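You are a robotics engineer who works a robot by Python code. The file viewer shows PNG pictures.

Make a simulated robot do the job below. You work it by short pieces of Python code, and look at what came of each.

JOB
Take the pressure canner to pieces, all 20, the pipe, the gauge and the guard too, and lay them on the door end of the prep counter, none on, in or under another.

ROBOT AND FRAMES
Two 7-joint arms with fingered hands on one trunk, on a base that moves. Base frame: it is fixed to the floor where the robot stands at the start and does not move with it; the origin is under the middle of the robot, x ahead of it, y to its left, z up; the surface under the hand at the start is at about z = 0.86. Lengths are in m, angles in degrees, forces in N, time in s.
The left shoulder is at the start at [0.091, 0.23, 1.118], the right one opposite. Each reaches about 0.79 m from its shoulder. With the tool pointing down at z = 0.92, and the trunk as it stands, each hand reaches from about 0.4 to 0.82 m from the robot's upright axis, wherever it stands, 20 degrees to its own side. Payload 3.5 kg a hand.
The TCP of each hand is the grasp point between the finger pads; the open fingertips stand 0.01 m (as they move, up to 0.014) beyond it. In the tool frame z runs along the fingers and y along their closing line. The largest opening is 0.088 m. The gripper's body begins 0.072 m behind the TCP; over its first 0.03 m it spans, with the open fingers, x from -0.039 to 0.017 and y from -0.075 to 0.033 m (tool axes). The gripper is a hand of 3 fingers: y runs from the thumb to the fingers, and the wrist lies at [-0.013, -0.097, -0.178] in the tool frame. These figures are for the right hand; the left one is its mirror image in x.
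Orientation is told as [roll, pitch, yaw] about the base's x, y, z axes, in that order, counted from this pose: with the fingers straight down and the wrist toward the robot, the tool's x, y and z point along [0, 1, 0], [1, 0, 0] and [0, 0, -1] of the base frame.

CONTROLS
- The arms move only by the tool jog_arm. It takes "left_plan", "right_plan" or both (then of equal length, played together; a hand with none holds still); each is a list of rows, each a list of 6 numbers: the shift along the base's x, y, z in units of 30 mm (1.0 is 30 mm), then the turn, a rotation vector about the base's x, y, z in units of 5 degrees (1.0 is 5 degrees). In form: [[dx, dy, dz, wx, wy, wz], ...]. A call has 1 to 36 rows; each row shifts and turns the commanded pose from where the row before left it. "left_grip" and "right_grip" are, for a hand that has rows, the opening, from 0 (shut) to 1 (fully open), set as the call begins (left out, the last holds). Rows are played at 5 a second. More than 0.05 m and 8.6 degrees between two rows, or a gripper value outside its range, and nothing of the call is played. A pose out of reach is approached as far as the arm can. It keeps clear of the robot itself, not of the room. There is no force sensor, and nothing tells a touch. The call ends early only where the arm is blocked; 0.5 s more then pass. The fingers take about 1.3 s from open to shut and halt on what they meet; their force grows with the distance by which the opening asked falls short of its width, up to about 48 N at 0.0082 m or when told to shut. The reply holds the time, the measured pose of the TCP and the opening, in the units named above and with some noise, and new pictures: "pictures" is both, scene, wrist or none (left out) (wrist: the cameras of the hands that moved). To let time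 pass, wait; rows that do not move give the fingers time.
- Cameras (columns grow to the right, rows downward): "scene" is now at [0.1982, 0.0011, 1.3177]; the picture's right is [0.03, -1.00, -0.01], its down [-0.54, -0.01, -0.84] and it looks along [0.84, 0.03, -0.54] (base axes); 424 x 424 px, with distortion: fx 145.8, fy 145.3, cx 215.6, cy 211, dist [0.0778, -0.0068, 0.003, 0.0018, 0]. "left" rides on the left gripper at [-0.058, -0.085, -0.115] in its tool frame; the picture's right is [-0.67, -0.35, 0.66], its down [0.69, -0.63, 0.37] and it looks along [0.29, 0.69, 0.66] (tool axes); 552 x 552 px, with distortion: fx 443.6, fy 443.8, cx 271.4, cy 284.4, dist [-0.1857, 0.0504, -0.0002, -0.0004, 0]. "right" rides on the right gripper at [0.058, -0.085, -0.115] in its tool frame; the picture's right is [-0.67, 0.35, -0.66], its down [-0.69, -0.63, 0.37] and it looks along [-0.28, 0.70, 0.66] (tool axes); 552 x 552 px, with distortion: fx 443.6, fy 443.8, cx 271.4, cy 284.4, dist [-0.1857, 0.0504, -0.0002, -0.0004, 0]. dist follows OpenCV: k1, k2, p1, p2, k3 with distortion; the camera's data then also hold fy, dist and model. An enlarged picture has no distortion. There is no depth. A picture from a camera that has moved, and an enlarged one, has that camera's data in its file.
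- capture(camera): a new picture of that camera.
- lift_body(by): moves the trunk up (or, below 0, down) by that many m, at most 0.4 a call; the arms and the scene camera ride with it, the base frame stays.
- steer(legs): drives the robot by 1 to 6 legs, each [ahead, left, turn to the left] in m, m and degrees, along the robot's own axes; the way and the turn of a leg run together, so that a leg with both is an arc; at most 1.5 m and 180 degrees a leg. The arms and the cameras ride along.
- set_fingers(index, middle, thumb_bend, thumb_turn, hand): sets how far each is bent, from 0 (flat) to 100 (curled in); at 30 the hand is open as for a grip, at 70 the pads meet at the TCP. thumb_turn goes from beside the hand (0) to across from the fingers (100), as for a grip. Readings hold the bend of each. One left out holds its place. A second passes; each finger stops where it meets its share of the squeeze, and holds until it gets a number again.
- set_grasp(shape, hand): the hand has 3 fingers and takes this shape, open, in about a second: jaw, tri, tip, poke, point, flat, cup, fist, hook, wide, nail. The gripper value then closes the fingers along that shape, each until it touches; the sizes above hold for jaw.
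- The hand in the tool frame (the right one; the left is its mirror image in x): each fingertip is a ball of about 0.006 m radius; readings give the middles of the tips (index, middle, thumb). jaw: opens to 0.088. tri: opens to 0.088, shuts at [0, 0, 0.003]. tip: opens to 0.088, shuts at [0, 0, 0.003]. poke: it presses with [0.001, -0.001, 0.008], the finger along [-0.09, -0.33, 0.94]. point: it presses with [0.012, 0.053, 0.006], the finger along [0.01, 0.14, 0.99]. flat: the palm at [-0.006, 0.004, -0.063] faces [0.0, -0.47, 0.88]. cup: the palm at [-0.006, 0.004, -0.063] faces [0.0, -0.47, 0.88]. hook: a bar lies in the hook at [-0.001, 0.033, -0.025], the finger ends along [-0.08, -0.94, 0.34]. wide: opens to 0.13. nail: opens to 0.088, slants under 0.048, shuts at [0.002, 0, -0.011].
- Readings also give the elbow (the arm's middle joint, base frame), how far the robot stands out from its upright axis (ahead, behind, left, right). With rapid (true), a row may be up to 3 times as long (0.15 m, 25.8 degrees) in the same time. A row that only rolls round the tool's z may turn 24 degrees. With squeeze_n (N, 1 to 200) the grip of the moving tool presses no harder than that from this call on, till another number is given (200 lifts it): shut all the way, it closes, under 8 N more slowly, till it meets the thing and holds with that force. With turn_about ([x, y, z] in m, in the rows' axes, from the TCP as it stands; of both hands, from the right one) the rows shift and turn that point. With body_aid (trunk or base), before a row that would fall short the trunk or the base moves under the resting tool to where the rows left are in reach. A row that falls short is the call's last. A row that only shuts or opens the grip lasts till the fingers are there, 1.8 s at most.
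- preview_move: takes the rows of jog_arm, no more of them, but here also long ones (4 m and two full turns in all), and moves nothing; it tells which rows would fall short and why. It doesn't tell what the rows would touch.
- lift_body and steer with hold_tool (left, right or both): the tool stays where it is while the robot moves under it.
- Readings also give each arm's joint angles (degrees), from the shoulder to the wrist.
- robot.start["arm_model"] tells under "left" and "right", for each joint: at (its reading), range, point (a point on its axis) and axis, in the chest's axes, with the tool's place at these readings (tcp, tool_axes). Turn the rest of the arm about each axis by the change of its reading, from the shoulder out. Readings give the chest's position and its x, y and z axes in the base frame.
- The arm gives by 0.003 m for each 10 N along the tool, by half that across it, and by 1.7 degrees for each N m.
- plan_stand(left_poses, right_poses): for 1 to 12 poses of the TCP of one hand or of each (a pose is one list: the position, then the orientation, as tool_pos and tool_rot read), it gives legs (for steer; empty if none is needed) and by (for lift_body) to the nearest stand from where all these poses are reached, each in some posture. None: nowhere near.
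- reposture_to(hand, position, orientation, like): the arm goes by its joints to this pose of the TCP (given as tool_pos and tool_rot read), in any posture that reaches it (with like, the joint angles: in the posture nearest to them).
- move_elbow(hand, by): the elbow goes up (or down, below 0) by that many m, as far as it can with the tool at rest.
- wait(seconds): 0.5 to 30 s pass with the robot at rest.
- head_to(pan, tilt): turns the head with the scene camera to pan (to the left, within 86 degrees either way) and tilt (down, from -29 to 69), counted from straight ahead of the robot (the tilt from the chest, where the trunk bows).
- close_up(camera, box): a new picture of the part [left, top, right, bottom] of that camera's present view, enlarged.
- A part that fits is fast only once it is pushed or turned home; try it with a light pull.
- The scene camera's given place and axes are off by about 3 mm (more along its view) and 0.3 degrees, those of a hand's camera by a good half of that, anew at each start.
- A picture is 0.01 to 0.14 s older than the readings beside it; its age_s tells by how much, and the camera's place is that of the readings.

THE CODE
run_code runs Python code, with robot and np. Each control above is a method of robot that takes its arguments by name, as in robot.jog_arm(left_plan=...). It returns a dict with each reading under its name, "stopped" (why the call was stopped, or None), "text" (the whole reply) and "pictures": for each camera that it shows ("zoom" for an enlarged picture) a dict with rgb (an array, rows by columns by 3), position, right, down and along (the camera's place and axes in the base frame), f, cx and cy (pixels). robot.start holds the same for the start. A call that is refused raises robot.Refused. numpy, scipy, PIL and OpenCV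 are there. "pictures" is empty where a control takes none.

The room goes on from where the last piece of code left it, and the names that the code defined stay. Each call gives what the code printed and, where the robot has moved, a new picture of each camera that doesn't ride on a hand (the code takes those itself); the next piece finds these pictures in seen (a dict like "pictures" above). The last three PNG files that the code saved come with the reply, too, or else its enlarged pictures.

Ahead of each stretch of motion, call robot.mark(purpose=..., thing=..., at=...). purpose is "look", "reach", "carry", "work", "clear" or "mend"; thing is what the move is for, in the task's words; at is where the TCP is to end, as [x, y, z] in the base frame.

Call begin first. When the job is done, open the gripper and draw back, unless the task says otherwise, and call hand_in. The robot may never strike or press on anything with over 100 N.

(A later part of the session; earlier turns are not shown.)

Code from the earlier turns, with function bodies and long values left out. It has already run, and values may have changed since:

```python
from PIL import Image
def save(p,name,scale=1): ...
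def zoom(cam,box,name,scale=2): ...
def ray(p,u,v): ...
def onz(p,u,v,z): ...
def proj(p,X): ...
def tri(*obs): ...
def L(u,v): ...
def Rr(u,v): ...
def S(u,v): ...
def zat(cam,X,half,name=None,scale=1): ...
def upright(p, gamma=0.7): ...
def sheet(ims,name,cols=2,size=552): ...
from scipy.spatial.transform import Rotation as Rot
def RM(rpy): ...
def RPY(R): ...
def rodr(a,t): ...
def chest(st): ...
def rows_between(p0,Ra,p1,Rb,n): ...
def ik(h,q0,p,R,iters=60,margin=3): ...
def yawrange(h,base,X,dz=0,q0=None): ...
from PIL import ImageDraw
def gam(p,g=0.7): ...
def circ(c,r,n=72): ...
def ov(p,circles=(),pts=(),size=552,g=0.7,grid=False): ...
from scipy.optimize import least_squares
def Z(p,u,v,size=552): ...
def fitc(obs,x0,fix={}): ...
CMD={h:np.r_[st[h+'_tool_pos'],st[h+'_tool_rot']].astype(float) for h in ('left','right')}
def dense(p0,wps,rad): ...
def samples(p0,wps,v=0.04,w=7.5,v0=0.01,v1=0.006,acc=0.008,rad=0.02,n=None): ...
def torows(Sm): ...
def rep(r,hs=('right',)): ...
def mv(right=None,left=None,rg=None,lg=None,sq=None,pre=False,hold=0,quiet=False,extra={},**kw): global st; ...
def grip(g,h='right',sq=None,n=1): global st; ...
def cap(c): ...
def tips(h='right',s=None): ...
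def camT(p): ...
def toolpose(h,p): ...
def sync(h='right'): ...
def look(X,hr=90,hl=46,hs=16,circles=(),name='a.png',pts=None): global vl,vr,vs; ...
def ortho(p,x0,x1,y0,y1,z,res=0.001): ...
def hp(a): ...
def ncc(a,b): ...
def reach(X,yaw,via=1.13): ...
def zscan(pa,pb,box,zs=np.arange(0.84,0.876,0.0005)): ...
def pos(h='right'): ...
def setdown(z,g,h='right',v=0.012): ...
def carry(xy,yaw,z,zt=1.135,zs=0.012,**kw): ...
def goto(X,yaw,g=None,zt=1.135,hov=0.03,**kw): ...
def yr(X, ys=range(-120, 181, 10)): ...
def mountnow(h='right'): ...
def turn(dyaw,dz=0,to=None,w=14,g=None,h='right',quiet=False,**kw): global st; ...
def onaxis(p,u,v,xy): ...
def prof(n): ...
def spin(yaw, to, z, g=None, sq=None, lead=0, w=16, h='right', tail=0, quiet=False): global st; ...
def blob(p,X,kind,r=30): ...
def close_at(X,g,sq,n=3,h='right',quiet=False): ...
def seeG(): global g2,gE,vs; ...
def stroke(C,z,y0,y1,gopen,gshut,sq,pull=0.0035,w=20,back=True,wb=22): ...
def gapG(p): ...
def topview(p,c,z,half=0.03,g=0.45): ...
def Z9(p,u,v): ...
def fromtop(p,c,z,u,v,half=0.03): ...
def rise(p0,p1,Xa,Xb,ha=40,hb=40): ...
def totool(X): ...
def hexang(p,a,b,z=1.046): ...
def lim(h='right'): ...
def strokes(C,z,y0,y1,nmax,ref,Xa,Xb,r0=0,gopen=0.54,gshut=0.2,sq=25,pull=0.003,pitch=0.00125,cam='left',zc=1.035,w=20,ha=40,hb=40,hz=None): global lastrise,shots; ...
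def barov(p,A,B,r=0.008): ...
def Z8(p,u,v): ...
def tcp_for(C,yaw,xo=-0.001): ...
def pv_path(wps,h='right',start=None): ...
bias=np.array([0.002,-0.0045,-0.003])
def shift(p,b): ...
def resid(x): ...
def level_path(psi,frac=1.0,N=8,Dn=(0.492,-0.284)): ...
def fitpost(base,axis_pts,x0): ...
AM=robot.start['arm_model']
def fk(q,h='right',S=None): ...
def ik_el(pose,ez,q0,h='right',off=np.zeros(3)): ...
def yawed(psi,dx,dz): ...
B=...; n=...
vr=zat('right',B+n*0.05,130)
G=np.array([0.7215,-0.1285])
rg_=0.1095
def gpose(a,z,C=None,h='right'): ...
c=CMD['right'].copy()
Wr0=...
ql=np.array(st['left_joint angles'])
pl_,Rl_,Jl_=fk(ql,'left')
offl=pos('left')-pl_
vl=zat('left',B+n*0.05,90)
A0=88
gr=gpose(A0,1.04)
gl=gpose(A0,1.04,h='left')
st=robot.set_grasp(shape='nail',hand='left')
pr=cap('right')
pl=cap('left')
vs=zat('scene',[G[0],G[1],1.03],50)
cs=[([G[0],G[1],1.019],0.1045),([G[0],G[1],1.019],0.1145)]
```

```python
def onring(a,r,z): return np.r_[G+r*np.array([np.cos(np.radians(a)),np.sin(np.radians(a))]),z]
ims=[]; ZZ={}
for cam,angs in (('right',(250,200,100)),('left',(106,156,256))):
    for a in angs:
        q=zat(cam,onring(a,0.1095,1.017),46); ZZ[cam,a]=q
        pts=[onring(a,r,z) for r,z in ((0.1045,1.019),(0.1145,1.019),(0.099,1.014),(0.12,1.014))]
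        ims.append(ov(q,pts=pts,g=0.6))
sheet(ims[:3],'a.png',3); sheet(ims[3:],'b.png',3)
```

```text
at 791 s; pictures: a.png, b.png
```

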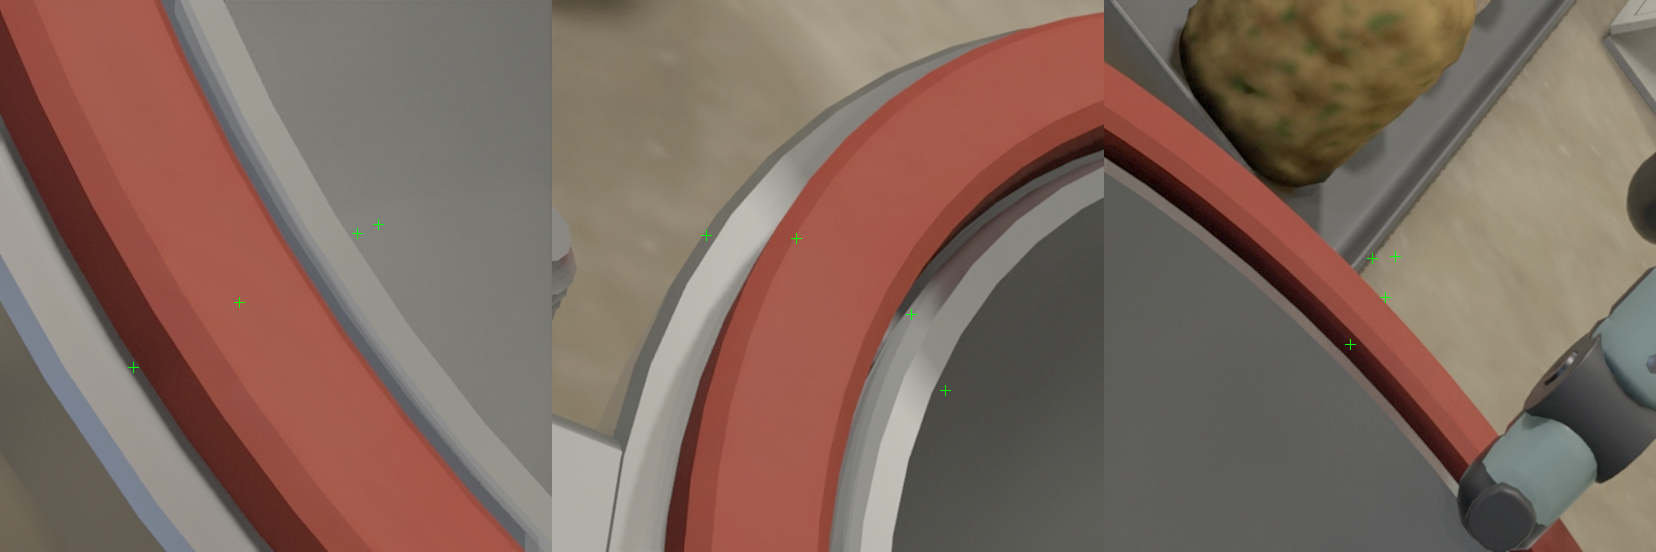

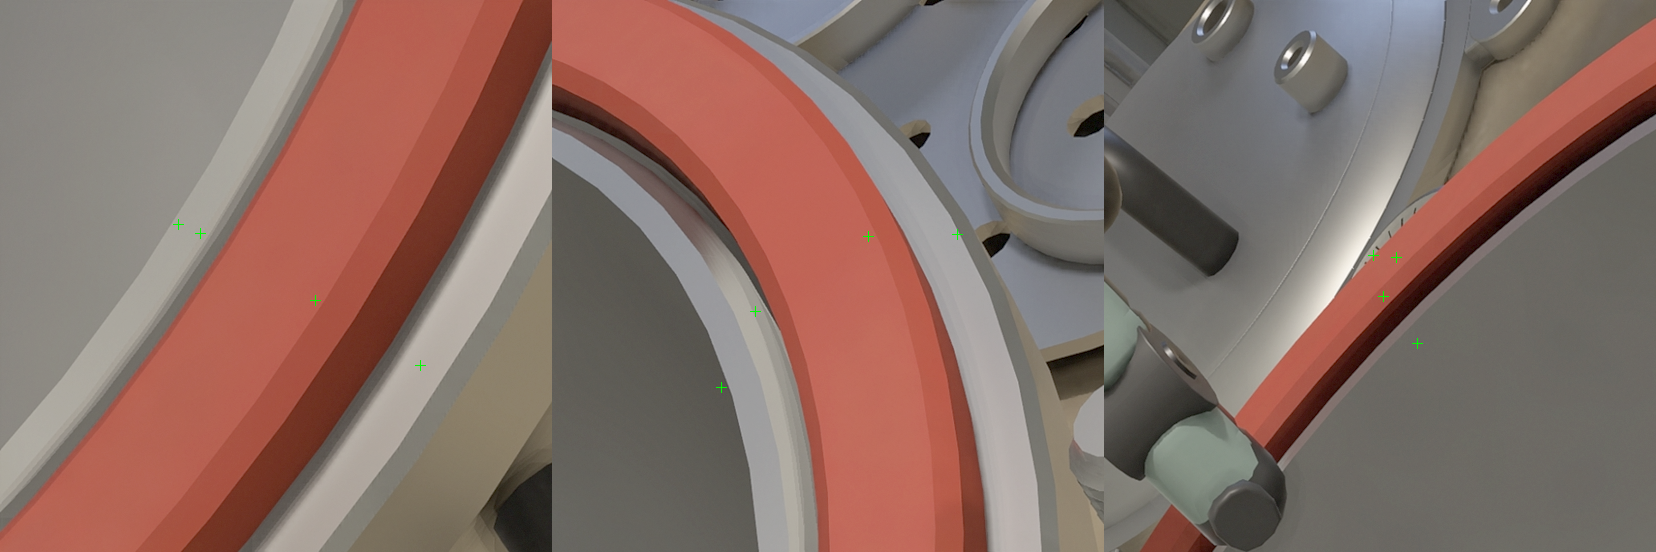

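```python
import cv2
from scipy.ndimage import map_coordinates, gaussian_filter1d
RS=np.arange(0.088,0.132,0.0001)
def profile(q,a,z=1.016,da=1.5):
    out=[]
    for aa in np.linspace(a-da,a+da,9):
        Xs=np.c_[G[0]+RS*np.cos(np.radians(aa)),G[1]+RS*np.sin(np.radians(aa)),np.full(len(RS),z)]
        uv=proj(q,Xs); out.append(np.stack([map_coordinates(q['rgb'][:,:,k].astype(float),[uv[:,1],uv[:,0]],order=1,mode='nearest') for k in range(3)],1))
    return np.mean(out,0)
PF={}; TL={}
for cam,angs in (('right',range(260,80,-20)),('left',range(96,276,20))):
    for a in angs:
        q=zat(cam,onring(a,0.11,1.016),64); TL[cam,a]=q; PF[cam,a]=profile(q,a)
rows=[]
for k,v in PF.items():
    rows.append(np.repeat(np.repeat((255*(v/255)**0.6)[None],36,0),3,1)); rows.append(np.zeros((2,len(RS)*3,3)))
im=Image.fromarray(np.concatenate(rows,0).astype(np.uint8)); d=ImageDraw.Draw(im)
for i,k in enumerate(PF): d.text((2,i*38+10),str(k),fill=(255,255,0))
for r in np.arange(0.09,0.131,0.005): x=(r-0.088)/0.0001*3; d.line([x,0,x,8],fill=(0,255,0)); d.text((x+2,0),'%.3f'%r,fill=(0,255,0))
im.save('a.png')
r=robot.capture(camera='scene'); print(r['text'][:1500])
```

```text
taken
at 811 s; pictures: a.png
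```

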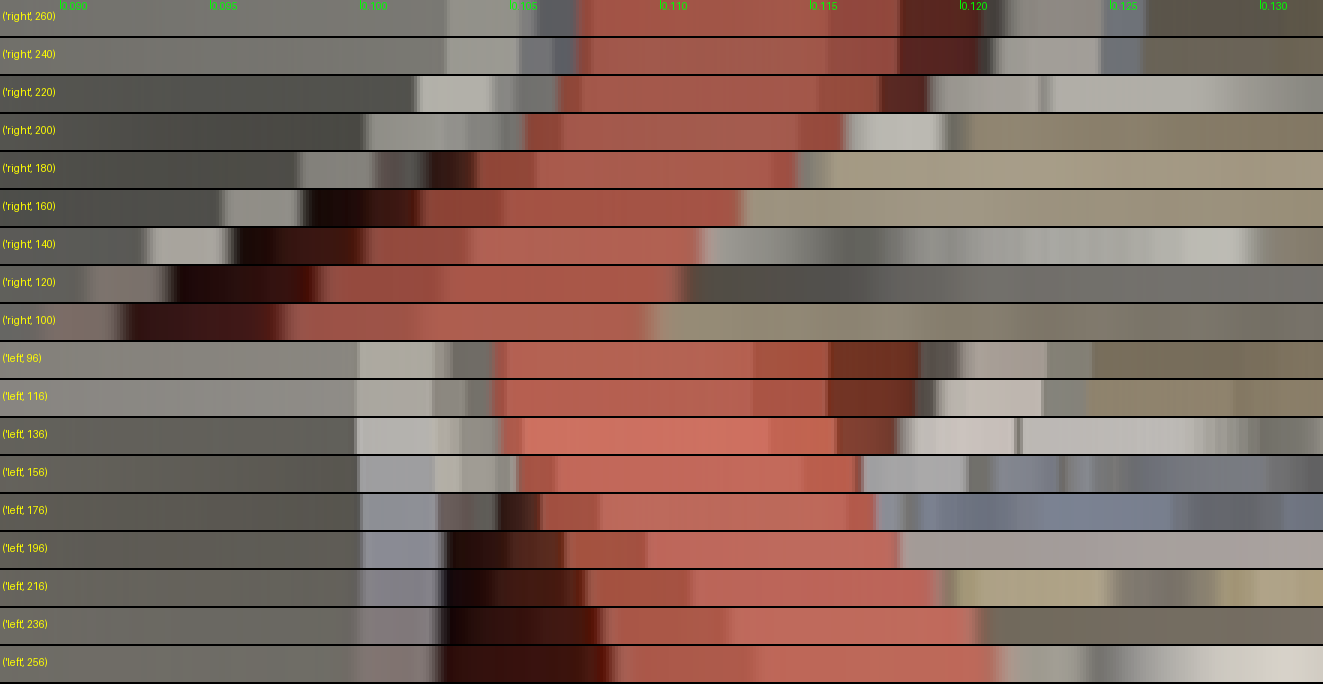

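```python
E={'lipin':{'right':{260:447,240:446,220:416,200:367,180:300,160:223,140:148,120:90},'left':{96:359,116:359,136:357,156:358,176:361,196:362,216:360,236:360,256:360}},
'lipout':{'right':{260:521,240:519,220:491,200:447,180:376,160:299,140:225,120:167,100:125},'left':{96:433,116:433,136:435,156:436,176:438,196:441,216:441,236:440,256:440}},
'topin':{'right':{260:583,240:585,220:581,200:560,180:535,160:502,140:468,120:440,100:417},'left':{96:503,116:505,136:522,156:556,176:600,196:647,216:692,236:732,256:760}},
'topout':{'right':{260:828,240:828,220:819,200:800,160:742,140:702,120:682,100:652},'left':{96:753,116:755,136:768,156:808,176:847,196:898,216:935,236:975,256:1000}},
'sideout':{'right':{260:900,240:899,220:880,200:845,180:795},'left':{96:829,116:828,136:836,156:855,176:875}},
'sidein':{'right':{200:525,180:475,160:420,140:368,120:318,100:285},'left':{156:517,176:541,196:565,216:586,236:600,256:610}},
'botout':{'right':{260:978,240:975,220:929},'left':{96:919,116:915,136:895}},
'rimout':{'right':{260:1102,240:1100,220:1040,200:942},'left':{96:1047,116:1042,136:1014,156:967}}}
names=list(E)
def resid(x,wc=0.15):
    C={'right':x[0:2],'left':x[2:4]}; dz={'right':x[4]/2,'left':-x[4]/2}; out=[]
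    for i,nm in enumerate(names):
        r,z=x[5+2*i:7+2*i]
        for cam in E[nm]:
            for a,px in E[nm][cam].items():
                o=np.array(TL[cam,a]['position']); X=onring(a,0.088+px/30000,1.016); d=X-o; Xz=o+d*(z+dz[cam]-o[2])/d[2]
                out.append(np.linalg.norm(Xz[:2]-C[cam])-r)
    return np.r_[out,wc*(x[0:2]-x[2:4])]
x0=np.r_[G,G,0,np.ravel([[0.1,1.014],[0.102,1.014],[0.106,1.019],[0.114,1.019],[0.116,1.017],[0.104,1.017],[0.116,1.013],[0.12,1.014]])]
s=least_squares(resid,x0,x_scale=0.01); x=s.x; print(x[:5].round(4),np.abs(s.fun[:-2]).max().round(4))
for i,nm in enumerate(names): print(nm,x[5+2*i:7+2*i].round(4))
a1=cap('scene')['rgb'].astype(float); a2=cap('scene')['rgb'].astype(float); dd=np.abs(cv2.GaussianBlur(a1-a2,(0,0),1.2)).max(2); print(dd.max(),np.unravel_index(dd.argmax(),dd.shape))
print(robot.preview_move(right_plan=[[0]*6],left_plan=[[0]*6])['text'])
```

```text
[ 0.7214 -0.1279  0.7212 -0.1278 -0.006 ] 0.0002
lipin [0.0995 1.0135]
lipout [0.1021 1.0136]
topin [0.1065 1.0165]
topout [0.1146 1.0164]
sideout [0.1161 1.0149]
sidein [0.1051 1.0149]
botout [0.1158 1.0097]
rimout [0.1195 1.0085]
19.60509417001999 (np.int64(325), np.int64(222))
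every row is in reach
left fingertips at the last pose, as now bent (base frame): [[0.721, -0.068, 1.04], [0.731, -0.017, 1.082], [0.725, 0.031, 1.041]]
right fingertips at the last pose, as now bent (base frame): [[0.718, -0.188, 1.038], [0.726, -0.241, 1.079], [0.716, -0.288, 1.039]]
at 815 s; pictures: scene
```

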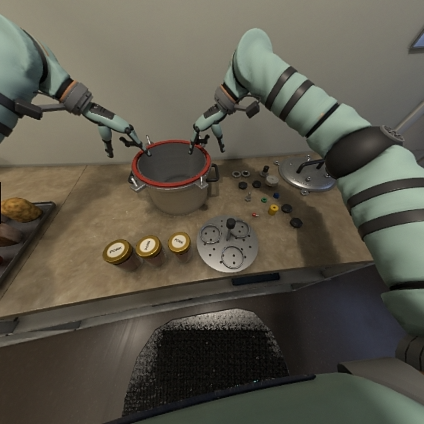

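```python
def ball(p,X,r=0.006):
    o=np.array(p['position']); d=X-o; d/=np.linalg.norm(d); e1=np.cross(d,[0,0,1.]); e1/=np.linalg.norm(e1); e2=np.cross(d,e1)
    return [X+r*(np.cos(a)*e1+np.sin(a)*e2) for a in np.linspace(0,2*np.pi,36,endpoint=False)]
def ovb(p,Xs,g=0.45,size=552,pts=()):
    im=ov(p,pts=pts,g=g,size=size); s_=size/p['rgb'].shape[1]; d=ImageDraw.Draw(im)
    for X in Xs:
        for a in (proj(p,ball(p,X))+0.5)*s_-0.5: d.ellipse([a[0]-1,a[1]-1,a[0]+1,a[1]+1],fill=(255,0,255))
    return im
TR=tips('right'); TLf=tips('left'); print(TR,TLf)
FZ={}
for cam,T1,T2 in (('right',TR,TLf),('left',TLf,TR)):
    ims=[]
    for nm,X in (('idx',T1[0]),('thb',T1[2]),('oidx',T2[0])):
        q=zat(cam,X,46); FZ[cam,nm]=(q,X); ims.append(ovb(q,[X]))
    sheet(ims,'a.png' if cam=='right' else 'b.png',3)
```

```text
[[ 0.7188 -0.1866  1.0366]
 [ 0.7262 -0.2389  1.0778]
 [ 0.7169 -0.2865  1.0374]] [[ 0.7219 -0.0667  1.0373]
 [ 0.7332 -0.0141  1.0741]
 [ 0.7269  0.0328  1.0394]]
at 823 s; pictures: a.png, b.png
```

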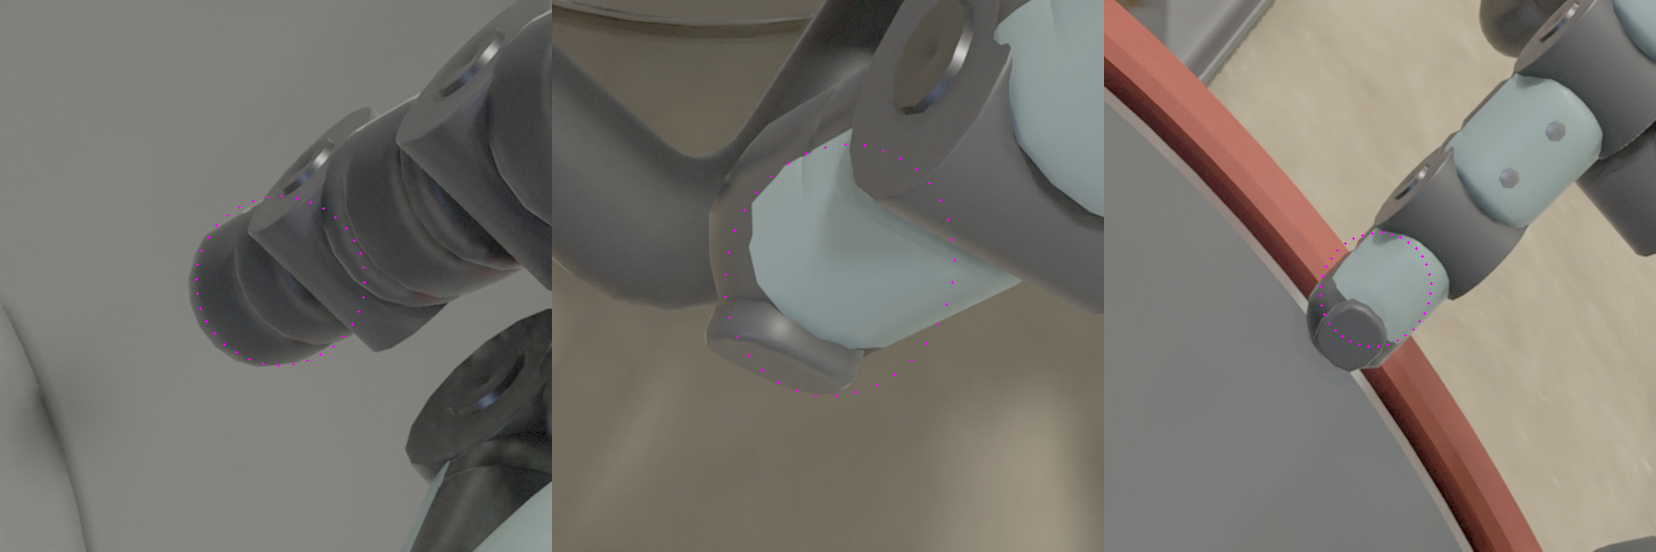

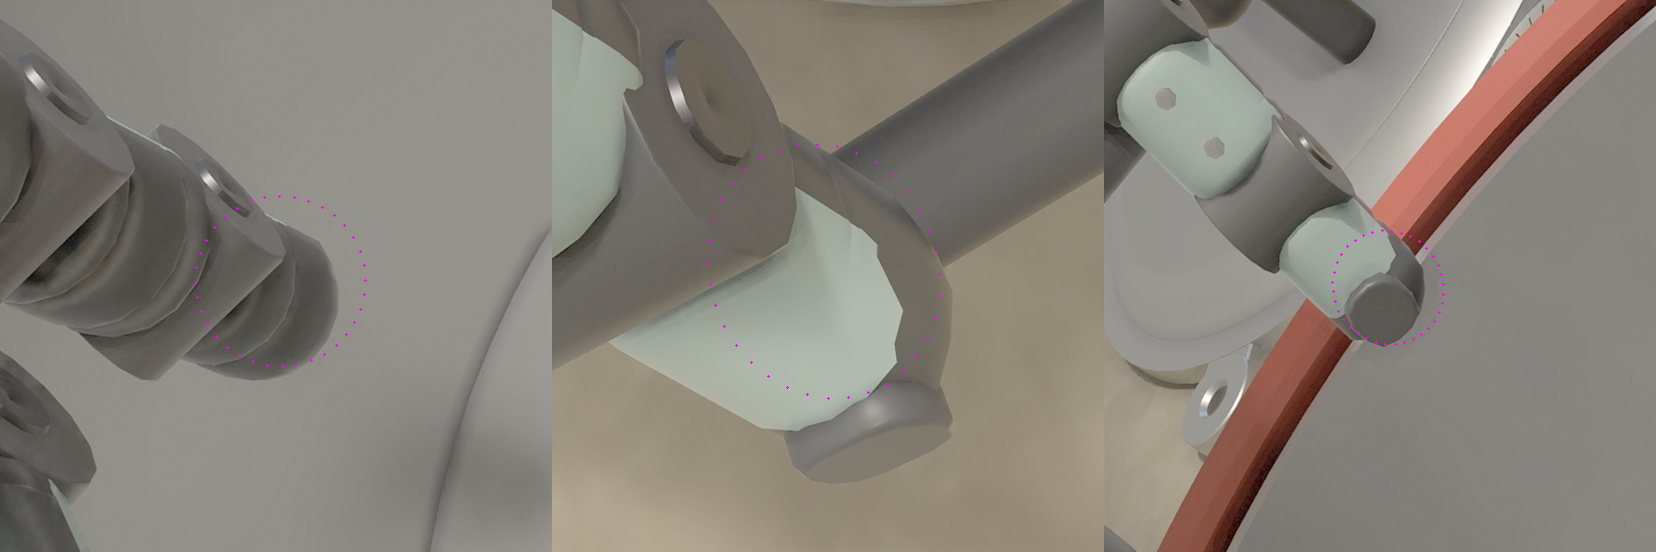

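```python
st=robot.wait(seconds=0.5); print(st['text'])
TR=tips('right'); TLf=tips('left')
FZ={}
for cam,T1,T2 in (('right',TR,TLf),('left',TLf,TR)):
    ims=[]
    for nm,X in (('idx',T1[0]),('thb',T1[2]),('oidx',T2[0])):
        q=zat(cam,X,46); FZ[cam,nm]=(q,X); im=ovb(q,[X])
        ims.append(im.transpose(Image.FLIP_LEFT_RIGHT) if cam=='left' else im)
    sheet(ims,'a.png' if cam=='right' else 'b.png',3)
ims=[]
for X in (TLf[2],TLf[0],TR[0],TR[2]):
    q=zat('scene',X,10); FZ['scene',len(ims)]=(q,X); ims.append(ovb(q,[X],size=400))
sheet(ims,'c.png',4,400)
```

```text
time_s: 825.7
left_tool_pos: [0.7253, -0.0173, 1.0401]
left_tool_rot: [-0.1, 0.2, -92.2]
left_opening: 0.088
left_shape: nail
left_bend: [30.0, 93.0, 30.0, 97.0]
left_fingertips: [[-0.0015, 0.0495, 0.0026], [0.0074, -0.0032, -0.0403], [-0.0003, -0.0501, 0.0009]]
left_joint angles: [87.6, 51.5, -40.3, 67.4, 144.6, -113.5, -13.4]
left_elbow: [0.501, 0.1987, 1.1082]
right_tool_pos: [0.7183, -0.2364, 1.039]
right_tool_rot: [0.1, 0.0, 88.2]
right_opening: 0.0771
right_shape: nail
right_bend: [31.0, 93.0, 34.0, 98.0]
right_fingertips: [[0.0011, 0.0498, 0.0024], [-0.0079, -0.0023, -0.0388], [-0.0002, -0.0501, 0.0016]]
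right_joint angles: [98.9, 39.8, -55.1, 61.8, 141.8, -98.7, -16.3]
right_elbow: [0.4925, -0.4851, 1.1368]
trunk travel left (down, up): [-0.179, 0.276]
robot x, y, heading: [0.126, -0.1607, -3.2]
stands out: [0.666, 0.265, 0.455, 0.38]
chest position: [0.1603, -0.1592, 1.0993]
chest axes: [[0.9774, -0.0538, -0.2047], [0.0548, 0.9985, -0.0004], [0.2044, -0.0108, 0.9788]]
head pan, tilt: [-8.1, 42.0]
at 837 s; pictures: scene, a.png, b.png, c.png
```

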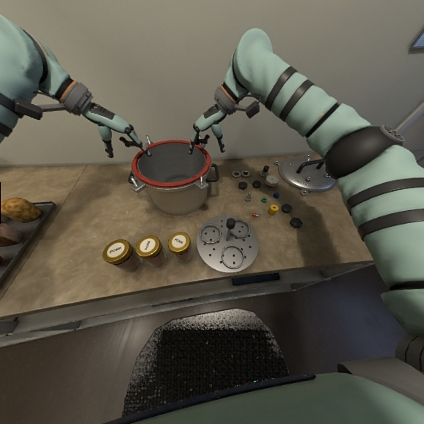

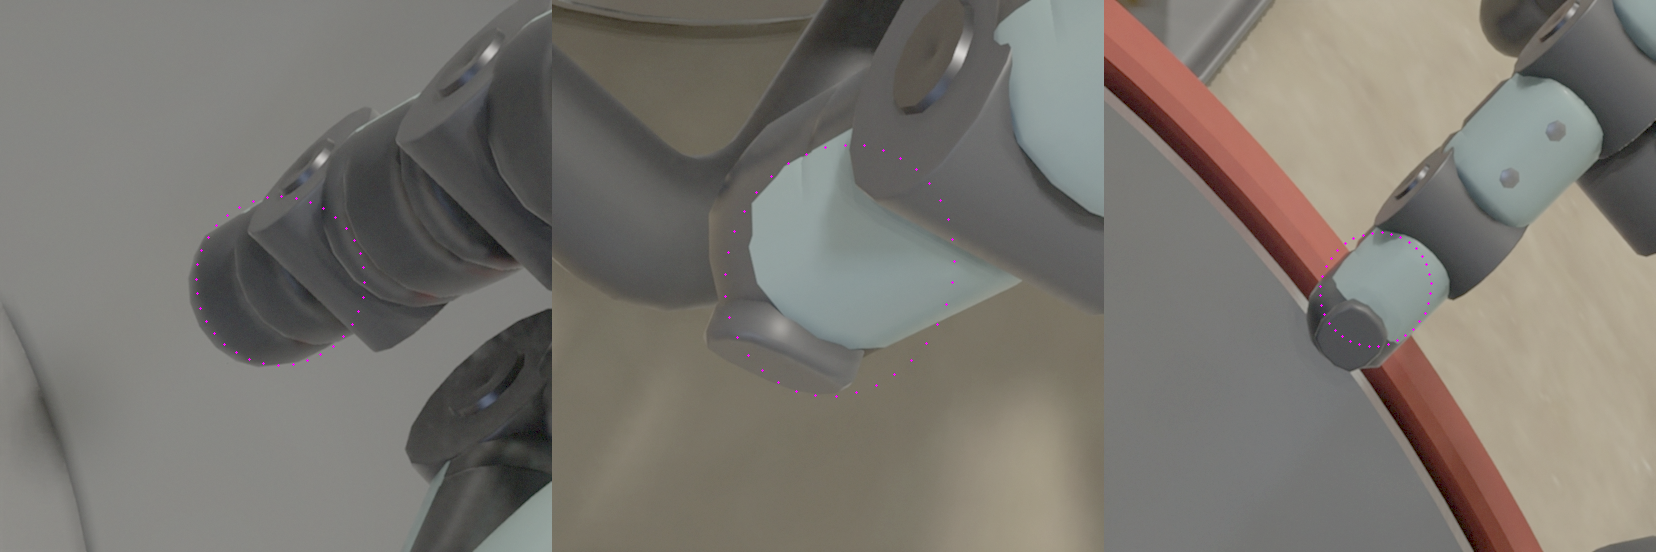

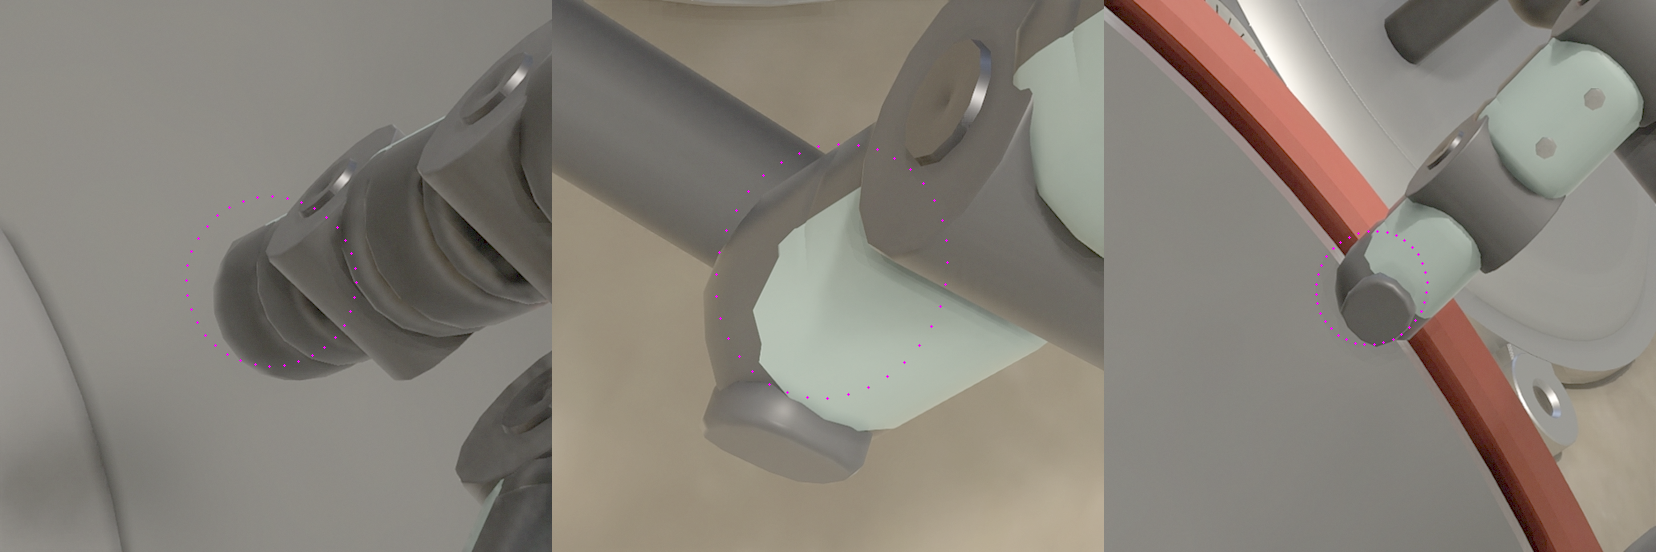

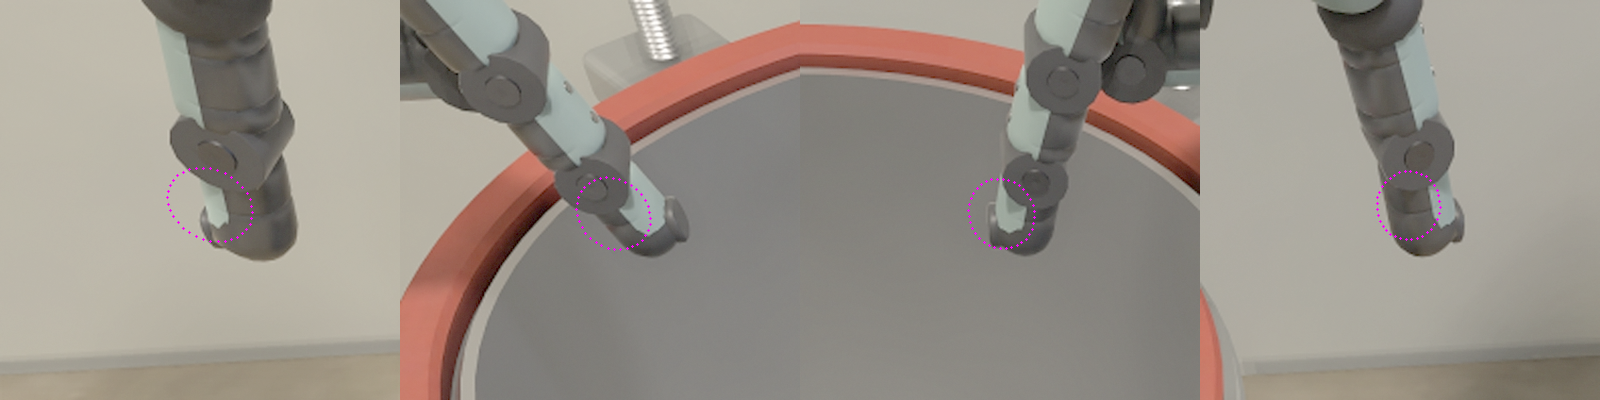

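```python
def corr(p,c):
    # c: 3 shifts (right,down,along) and 3 turns about the full camera's axes
    A=CAMAX[p['_c']]; q=dict(p); Rr=Rot.from_rotvec(A@c[3:]).as_matrix()
    q['position']=np.array(p['position'])+A@c[:3]
    for k in ('right','down','along'): q[k]=Rr@np.array(p[k])
    return q
CAMAX={}
for cam in ('right','left'):
    p=cap(cam); CAMAX[cam]=np.array([p['right'],p['down'],p['along']]).T
for (cam,a),q in TL.items(): q['_c']=cam
FO={('right','idx'):(-6,2),('right','thb'):(-17,-33),('right','oidx'):(-12,24),('left','idx'):(-27,14),('left','thb'):(12,38),('left','oidx'):(-21,0)}
for k in FO: FZ[k][0]['_c']=k[0]
def resid(x):
    C=x[0:2]; cc={'right':x[2:8],'left':x[8:14]}; dh=x[14:17]; out=[]
    for i,nm in enumerate(names):
        r,z=x[17+2*i:19+2*i]
        for cam in E[nm]:
            for a,px in E[nm][cam].items():
                p=TL[cam,a]; A=CAMAX[cam]; o=np.array(p['position']); d=onring(a,0.088+px/30000,1.016)-o
                d=Rot.from_rotvec(A@cc[cam][3:]).as_matrix()@d; o=o+A@cc[cam][:3]+(dh if cam=='left' else 0)
                Xz=o+d*(z-o[2])/d[2]; out.append((np.linalg.norm(Xz[:2]-C)-r)/0.0003)
    for (cam,nm),(du,dv) in FO.items():
        q,X=FZ[cam,nm]; s_=q['rgb'].shape[1]/552; uv=proj(q,X)+np.array([du,dv])*s_
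        sh=(dh if cam=='right' else -dh) if nm=='oidx' else 0
        out+=list((proj(corr(q,cc[cam]),X+sh)-uv)/s_/(12 if nm=='thb' else 4))
    for cam in cc: out+=list(cc[cam]/np.array([0.0015,0.0015,0.003,0.003,0.003,0.003]))
    return np.r_[out,dh/0.001]
x0=np.r_[G,np.zeros(15),x[5:]]
s=least_squares(resid,x0,x_scale=0.002); xb=s.x
print('C',xb[:2].round(4),'right',(xb[2:8]*1000).round(1),'left',(xb[8:14]*1000).round(1),'dh',(xb[14:17]*1000).round(1)); print(s.fun[-27:].round(1))
for i,nm in enumerate(names): print(nm,xb[17+2*i:19+2*i].round(4))
```

```text
C [ 0.7205 -0.1303] right [ 0.6  0.3 -3.   2.4 -0.3 -1. ] left [ 1.4 -0.6  3.1  2.1  0.6  2.9] dh [ 0.5 -0.8 -0.7]
[-0.7  0.2  1.4  0.5 -0.  -0.5  1.  -0.2 -1.9  0.6 -0.1 -0.2  0.4  0.2
 -1.   0.8 -0.1 -0.3  0.9 -0.4  1.   0.7  0.2  1.   0.5 -0.8 -0.7]
lipin [0.0993 1.0134]
lipout [0.1019 1.0135]
topin [0.1063 1.0165]
topout [0.1144 1.0164]
sideout [0.1158 1.0148]
sidein [0.1049 1.0149]
botout [0.1157 1.0098]
rimout [0.1193 1.0085]
at 840 s; pictures: none, as the robot has not moved
```

```python
G=np.array([0.7205,-0.1303]); dhL=xb[14:17].copy(); CC={'right':xb[2:8].copy(),'left':xb[8:14].copy()}
robot.mark(purpose='look',thing='floor along the prep counter',at=[float(v) for v in pos('right')])
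st=robot.head_to(pan=-80,tilt=55); ps=st['pictures']['scene']
im=gam(ps,0.55).resize((900,900),Image.LANCZOS); d=ImageDraw.Draw(im); s_=900/424
for x_ in np.arange(-0.6,0.41,0.2):
    for y_ in np.arange(-1.6,-0.39,0.2):
        X=np.array([x_,y_,0]); 
        if (X-ps['position'])@np.array(ps['along'])>0.3:
            u,v=proj(ps,X)*s_; d.ellipse([u-2,v-2,u+2,v+2],fill=(0,255,0)); d.text((u+3,v),'%.1f,%.1f'%(x_,y_),fill=(255,255,0))
im.save('a.png')
```

```text
at 843 s; pictures: scene, a.png
```

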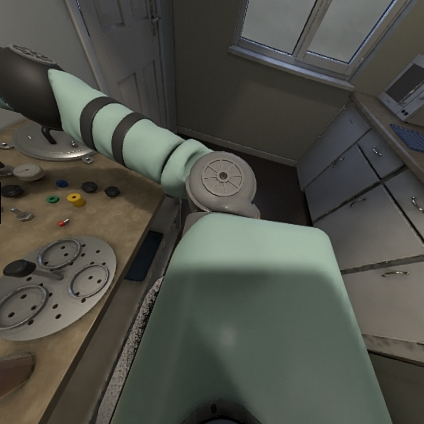

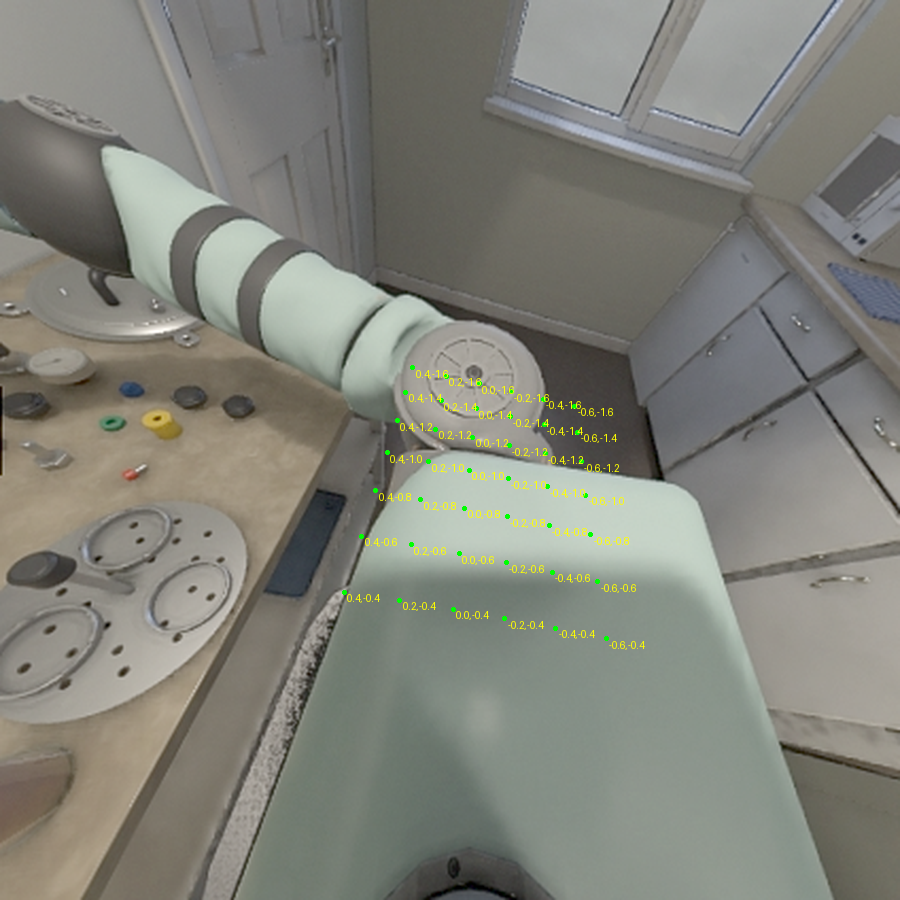

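```python
st=robot.head_to(pan=0,tilt=42)
robot.mark(purpose='reach',thing='gasket',at=[0.7167,-0.2406,1.017])
st=robot.set_grasp(shape='jaw',hand='right'); st=robot.set_grasp(shape='jaw',hand='left')
rg_=0.1104
def gp2(z,a=A0,C=None,r=None):
    C=G if C is None else np.array(C); r=r or rg_; u=np.array([np.cos(np.radians(a)),np.sin(np.radians(a))])
    return np.r_[C-r*u,z,0,0,a], np.r_[C+r*u-dhL[:2],z-dhL[2],0,0,a-180]
sync(); sync('left')
gr,gl=gp2(1.027)
mv(right=[gr],left=[gl],rg=0.40,lg=0.40,sq=200,n=5)
print(st['right_fingertips'],st['left_fingertips'],st['right_joint angles'],st['left_joint angles'])
def gshots():
    global vr,vl,vsr,vsl
    TR=tips('right'); TLf=tips('left')+dhL
    vr=zat('right',(TR[0]+TR[2])/2-[0,0,0.005],100); vr['_c']='right'
    vl=zat('left',(TLf[0]+TLf[2])/2-[0,0,0.005],100); vl['_c']='left'
    vsr=zat('scene',(TR[0]+TR[2])/2+[0,-0.004,-0.006],10); vsl=zat('scene',(TLf[0]+TLf[2])/2+[0,-0.004,-0.006],10)
    sheet([gam(p,0.5) for p in (vl,vr,vsl,vsr)],'a.png',2)
gshots()
```

```text
t=852.1 right [0.7169, -0.241, 1.0261] [0.1, 0.0, 88.2] err_mm [ 0.3 -0.4 -0.9] [0.1 0.  0.2] open 0.0359 stop None
t=852.1 left [0.7213, -0.0211, 1.0296] [-0.1, 0.3, -92.2] err_mm [-2.5 -1.9  1.9] [-0.1  0.3 -0.2] open 0.0333 stop None
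[[0.0051, 0.0241, 0.0037], [-0.0087, 0.0223, 0.0035], [-0.0001, -0.0239, 0.0022]] [[-0.0043, 0.0233, 0.004], [0.0093, 0.024, 0.0033], [0.0002, -0.0243, 0.0028]] [96.9, 40.8, -54.8, 63.8, 140.7, -97.6, -16.9] [85.9, 51.6, -39.9, 69.6, 143.2, -111.8, -13.6]
at 852 s; pictures: scene, a.png
```

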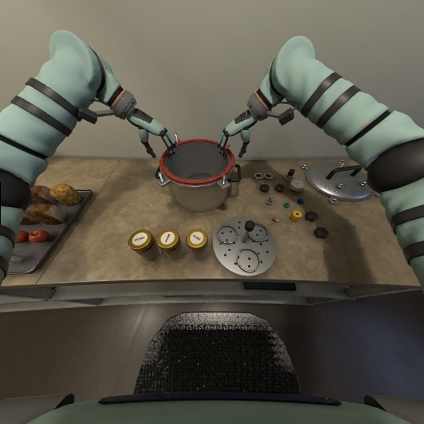

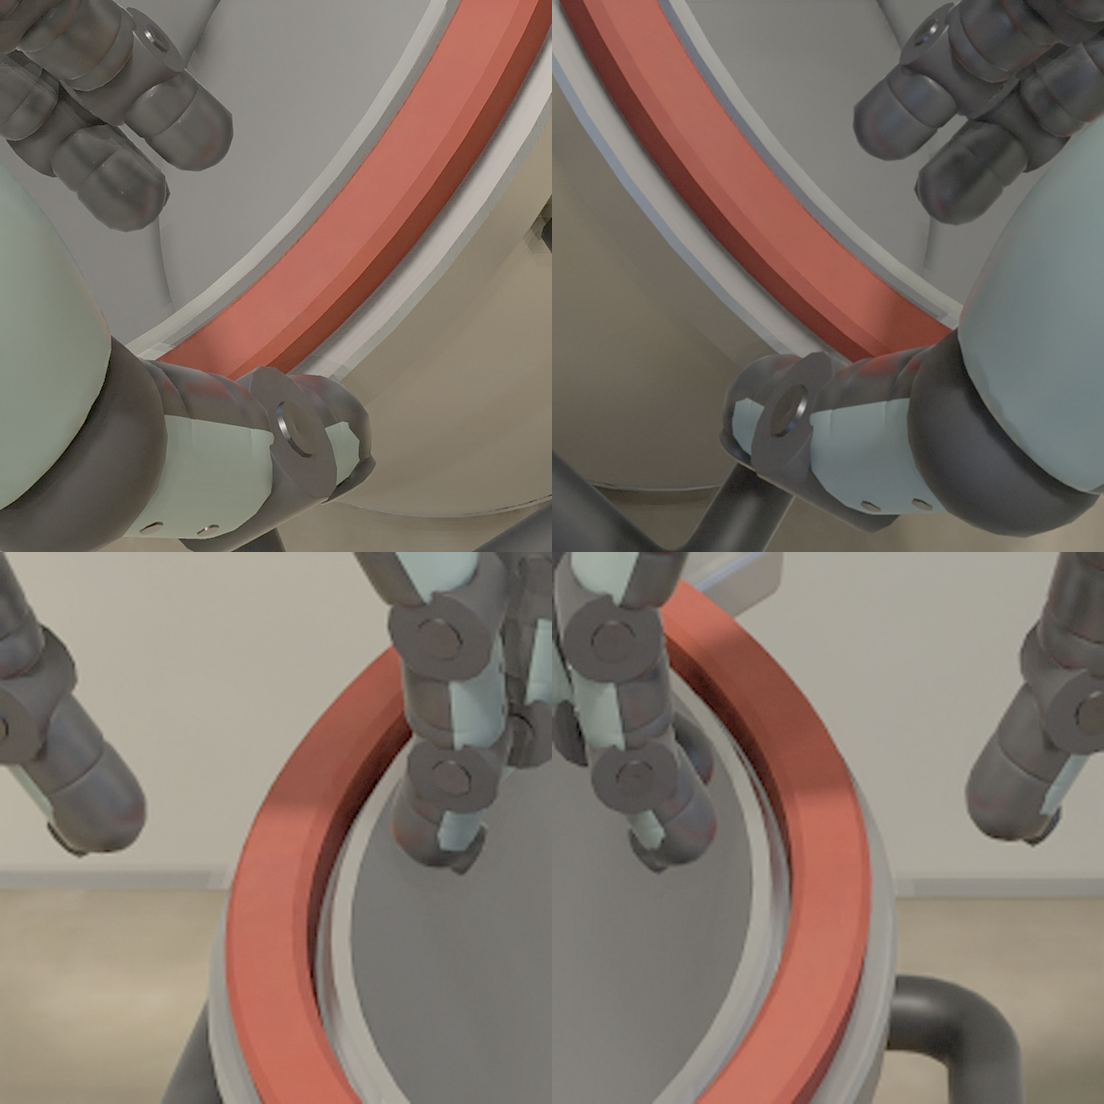

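```python
def redge(q,C,z,r,angs,key):
    pass
obs=[Z(vsl,351,935),Z(vsl,372,820),Z(vsl,370,1040),Z(vsl,400,1100),Z(vsr,752,880),Z(vsr,730,765),Z(vsr,730,1010),Z(vsr,690,1085)]
vn=zat('scene',onring(180,0.1,1.0135),10); vf=zat('scene',onring(0,0.1,1.0135),10)
def rs(b):
    return [ (np.linalg.norm(onz(shift(p,b),u,v,1.0135)[:2]-G)-0.0993)/0.0003 for p,u,v in obs]+list((b-bias)/0.003)
s=least_squares(rs,bias); bs=s.x; print(bs.round(4),s.fun.round(1))
cs=[([G[0],G[1],1.0135],0.0993),([G[0],G[1],1.0165],0.1063),([G[0],G[1],1.0165],0.1144)]
def ov2(p,Xs=(),g=0.5):
    im=ovb(p,Xs,g=g); s_=552/p['rgb'].shape[1]; d=ImageDraw.Draw(im)
    for c_,r in cs:
        a=np.linspace(0,2*np.pi,360); P_=np.c_[c_[0]+r*np.cos(a),c_[1]+r*np.sin(a),np.full(360,c_[2])]
        P_=P_[(P_-p['position'])@np.array(p['along'])>0.02]
        for w in (proj(p,P_)+0.5)*s_-0.5: d.ellipse([w[0]-1,w[1]-1,w[0]+1,w[1]+1],fill=(0,255,255))
    return im
def cam_l(p): q=corr(p,CC['left']); q['position']=q['position']+dhL; return q
def cam_r(p): return corr(p,CC['right'])
TR=tips('right'); TLf=tips('left')+dhL
sheet([ov2(cam_l(vl),TLf),ov2(cam_r(vr),TR),ov2(shift(vn,bs)),ov2(shift(vsl,bs),TLf),ov2(shift(vsr,bs),TR),ov2(shift(vf,bs))],'a.png',3); print(TR,TLf)
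```

```text
[-0.0031 -0.0034 -0.0003] [-1.2  2.8 -1.2 -0.2 -3.3  0.8 -0.   3.2 -1.7  0.4  0.9]
[[ 0.7126 -0.2168  1.0224]
 [ 0.7263 -0.219   1.0226]
 [ 0.7162 -0.2649  1.0239]] [[ 0.7166 -0.045   1.0248]
 [ 0.7302 -0.0462  1.0255]
 [ 0.7229  0.0024  1.0262]]
at 852 s; pictures: a.png
```

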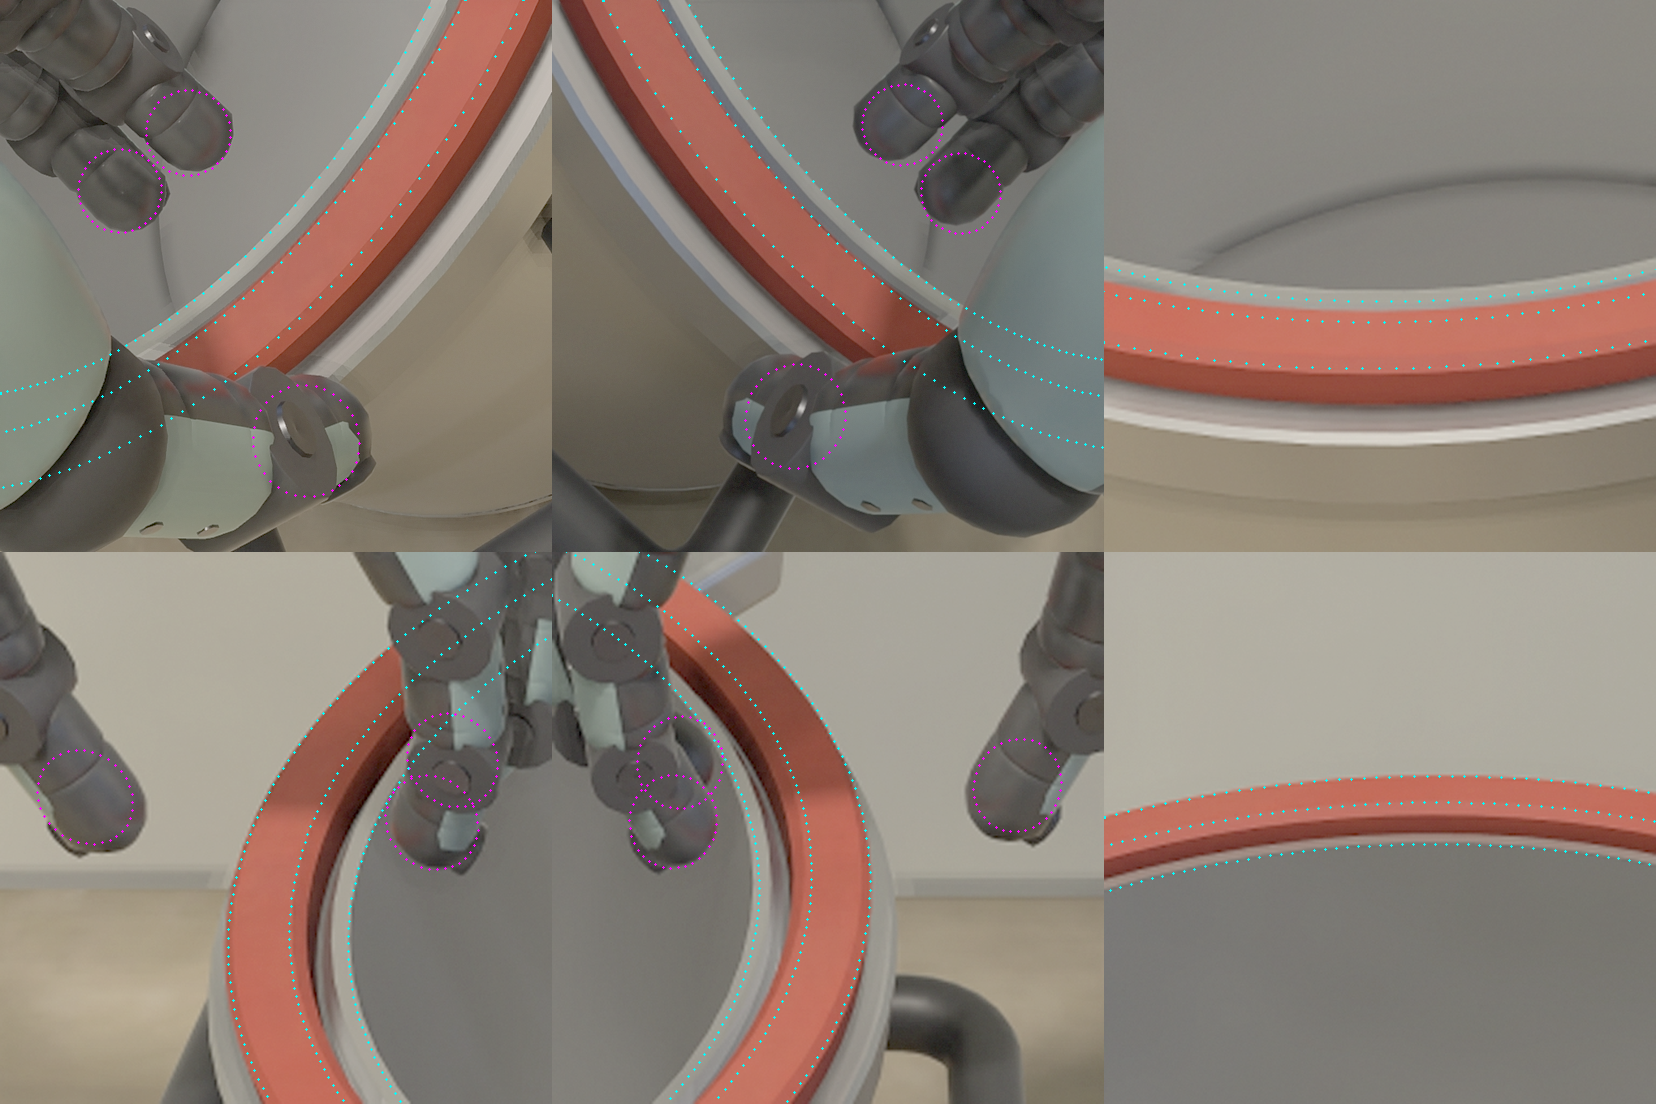

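```python
sync(); sync('left')
gr,gl=gp2(1.0168)
mv(right=[gr],left=[gl],n=4)
sync(); sync('left')
mv(right=[gr],left=[gl],rg=0.0,lg=0.0,sq=4,n=8)
print(st['right_fingertips'],st['left_fingertips'])
TR=tips('right'); TLf=tips('left')+dhL
def radii():
    for T in (tips('right'),tips('left')+dhL): print('r',np.linalg.norm(T[:,:2]-G,axis=1).round(4),'z',T[:,2].round(4))
radii(); gshots()
```

```text
t=853.2 right [0.7157, -0.2418, 1.0183] [0.1, 0.0, 88.2] err_mm [-0.9 -1.2  1.5] [0.1 0.  0.2] open 0.0359 stop None
t=853.2 left [0.7242, -0.0201, 1.017] [-0.2, 0.2, -92.2] err_mm [ 0.4 -0.9 -0.5] [-0.2  0.2 -0.2] open 0.0333 stop None
t=856.8 right [0.7172, -0.2427, 1.0175] [0.1, 0.0, 88.2] err_mm [ 0.6 -2.1  0.7] [0.1 0.  0.2] open 0.0148 stop None
t=856.8 left [0.7247, -0.0191, 1.0173] [-0.1, 0.3, -92.2] err_mm [ 0.9  0.1 -0.2] [-0.1  0.3 -0.2] open 0.0111 stop None
[[0.0043, 0.0151, 0.003], [-0.0089, 0.0172, 0.0035], [0.0001, -0.0094, 0.0019]] [[-0.0047, 0.0141, 0.0036], [0.0084, 0.0143, 0.0017], [-0.0001, -0.0104, 0.0019]]
r [0.0974 0.0957 0.1218] z [1.0145 1.014  1.0156]
r [0.0965 0.0966 0.1209] z [1.013  1.0148 1.0148]
at 857 s; pictures: scene, a.png
```

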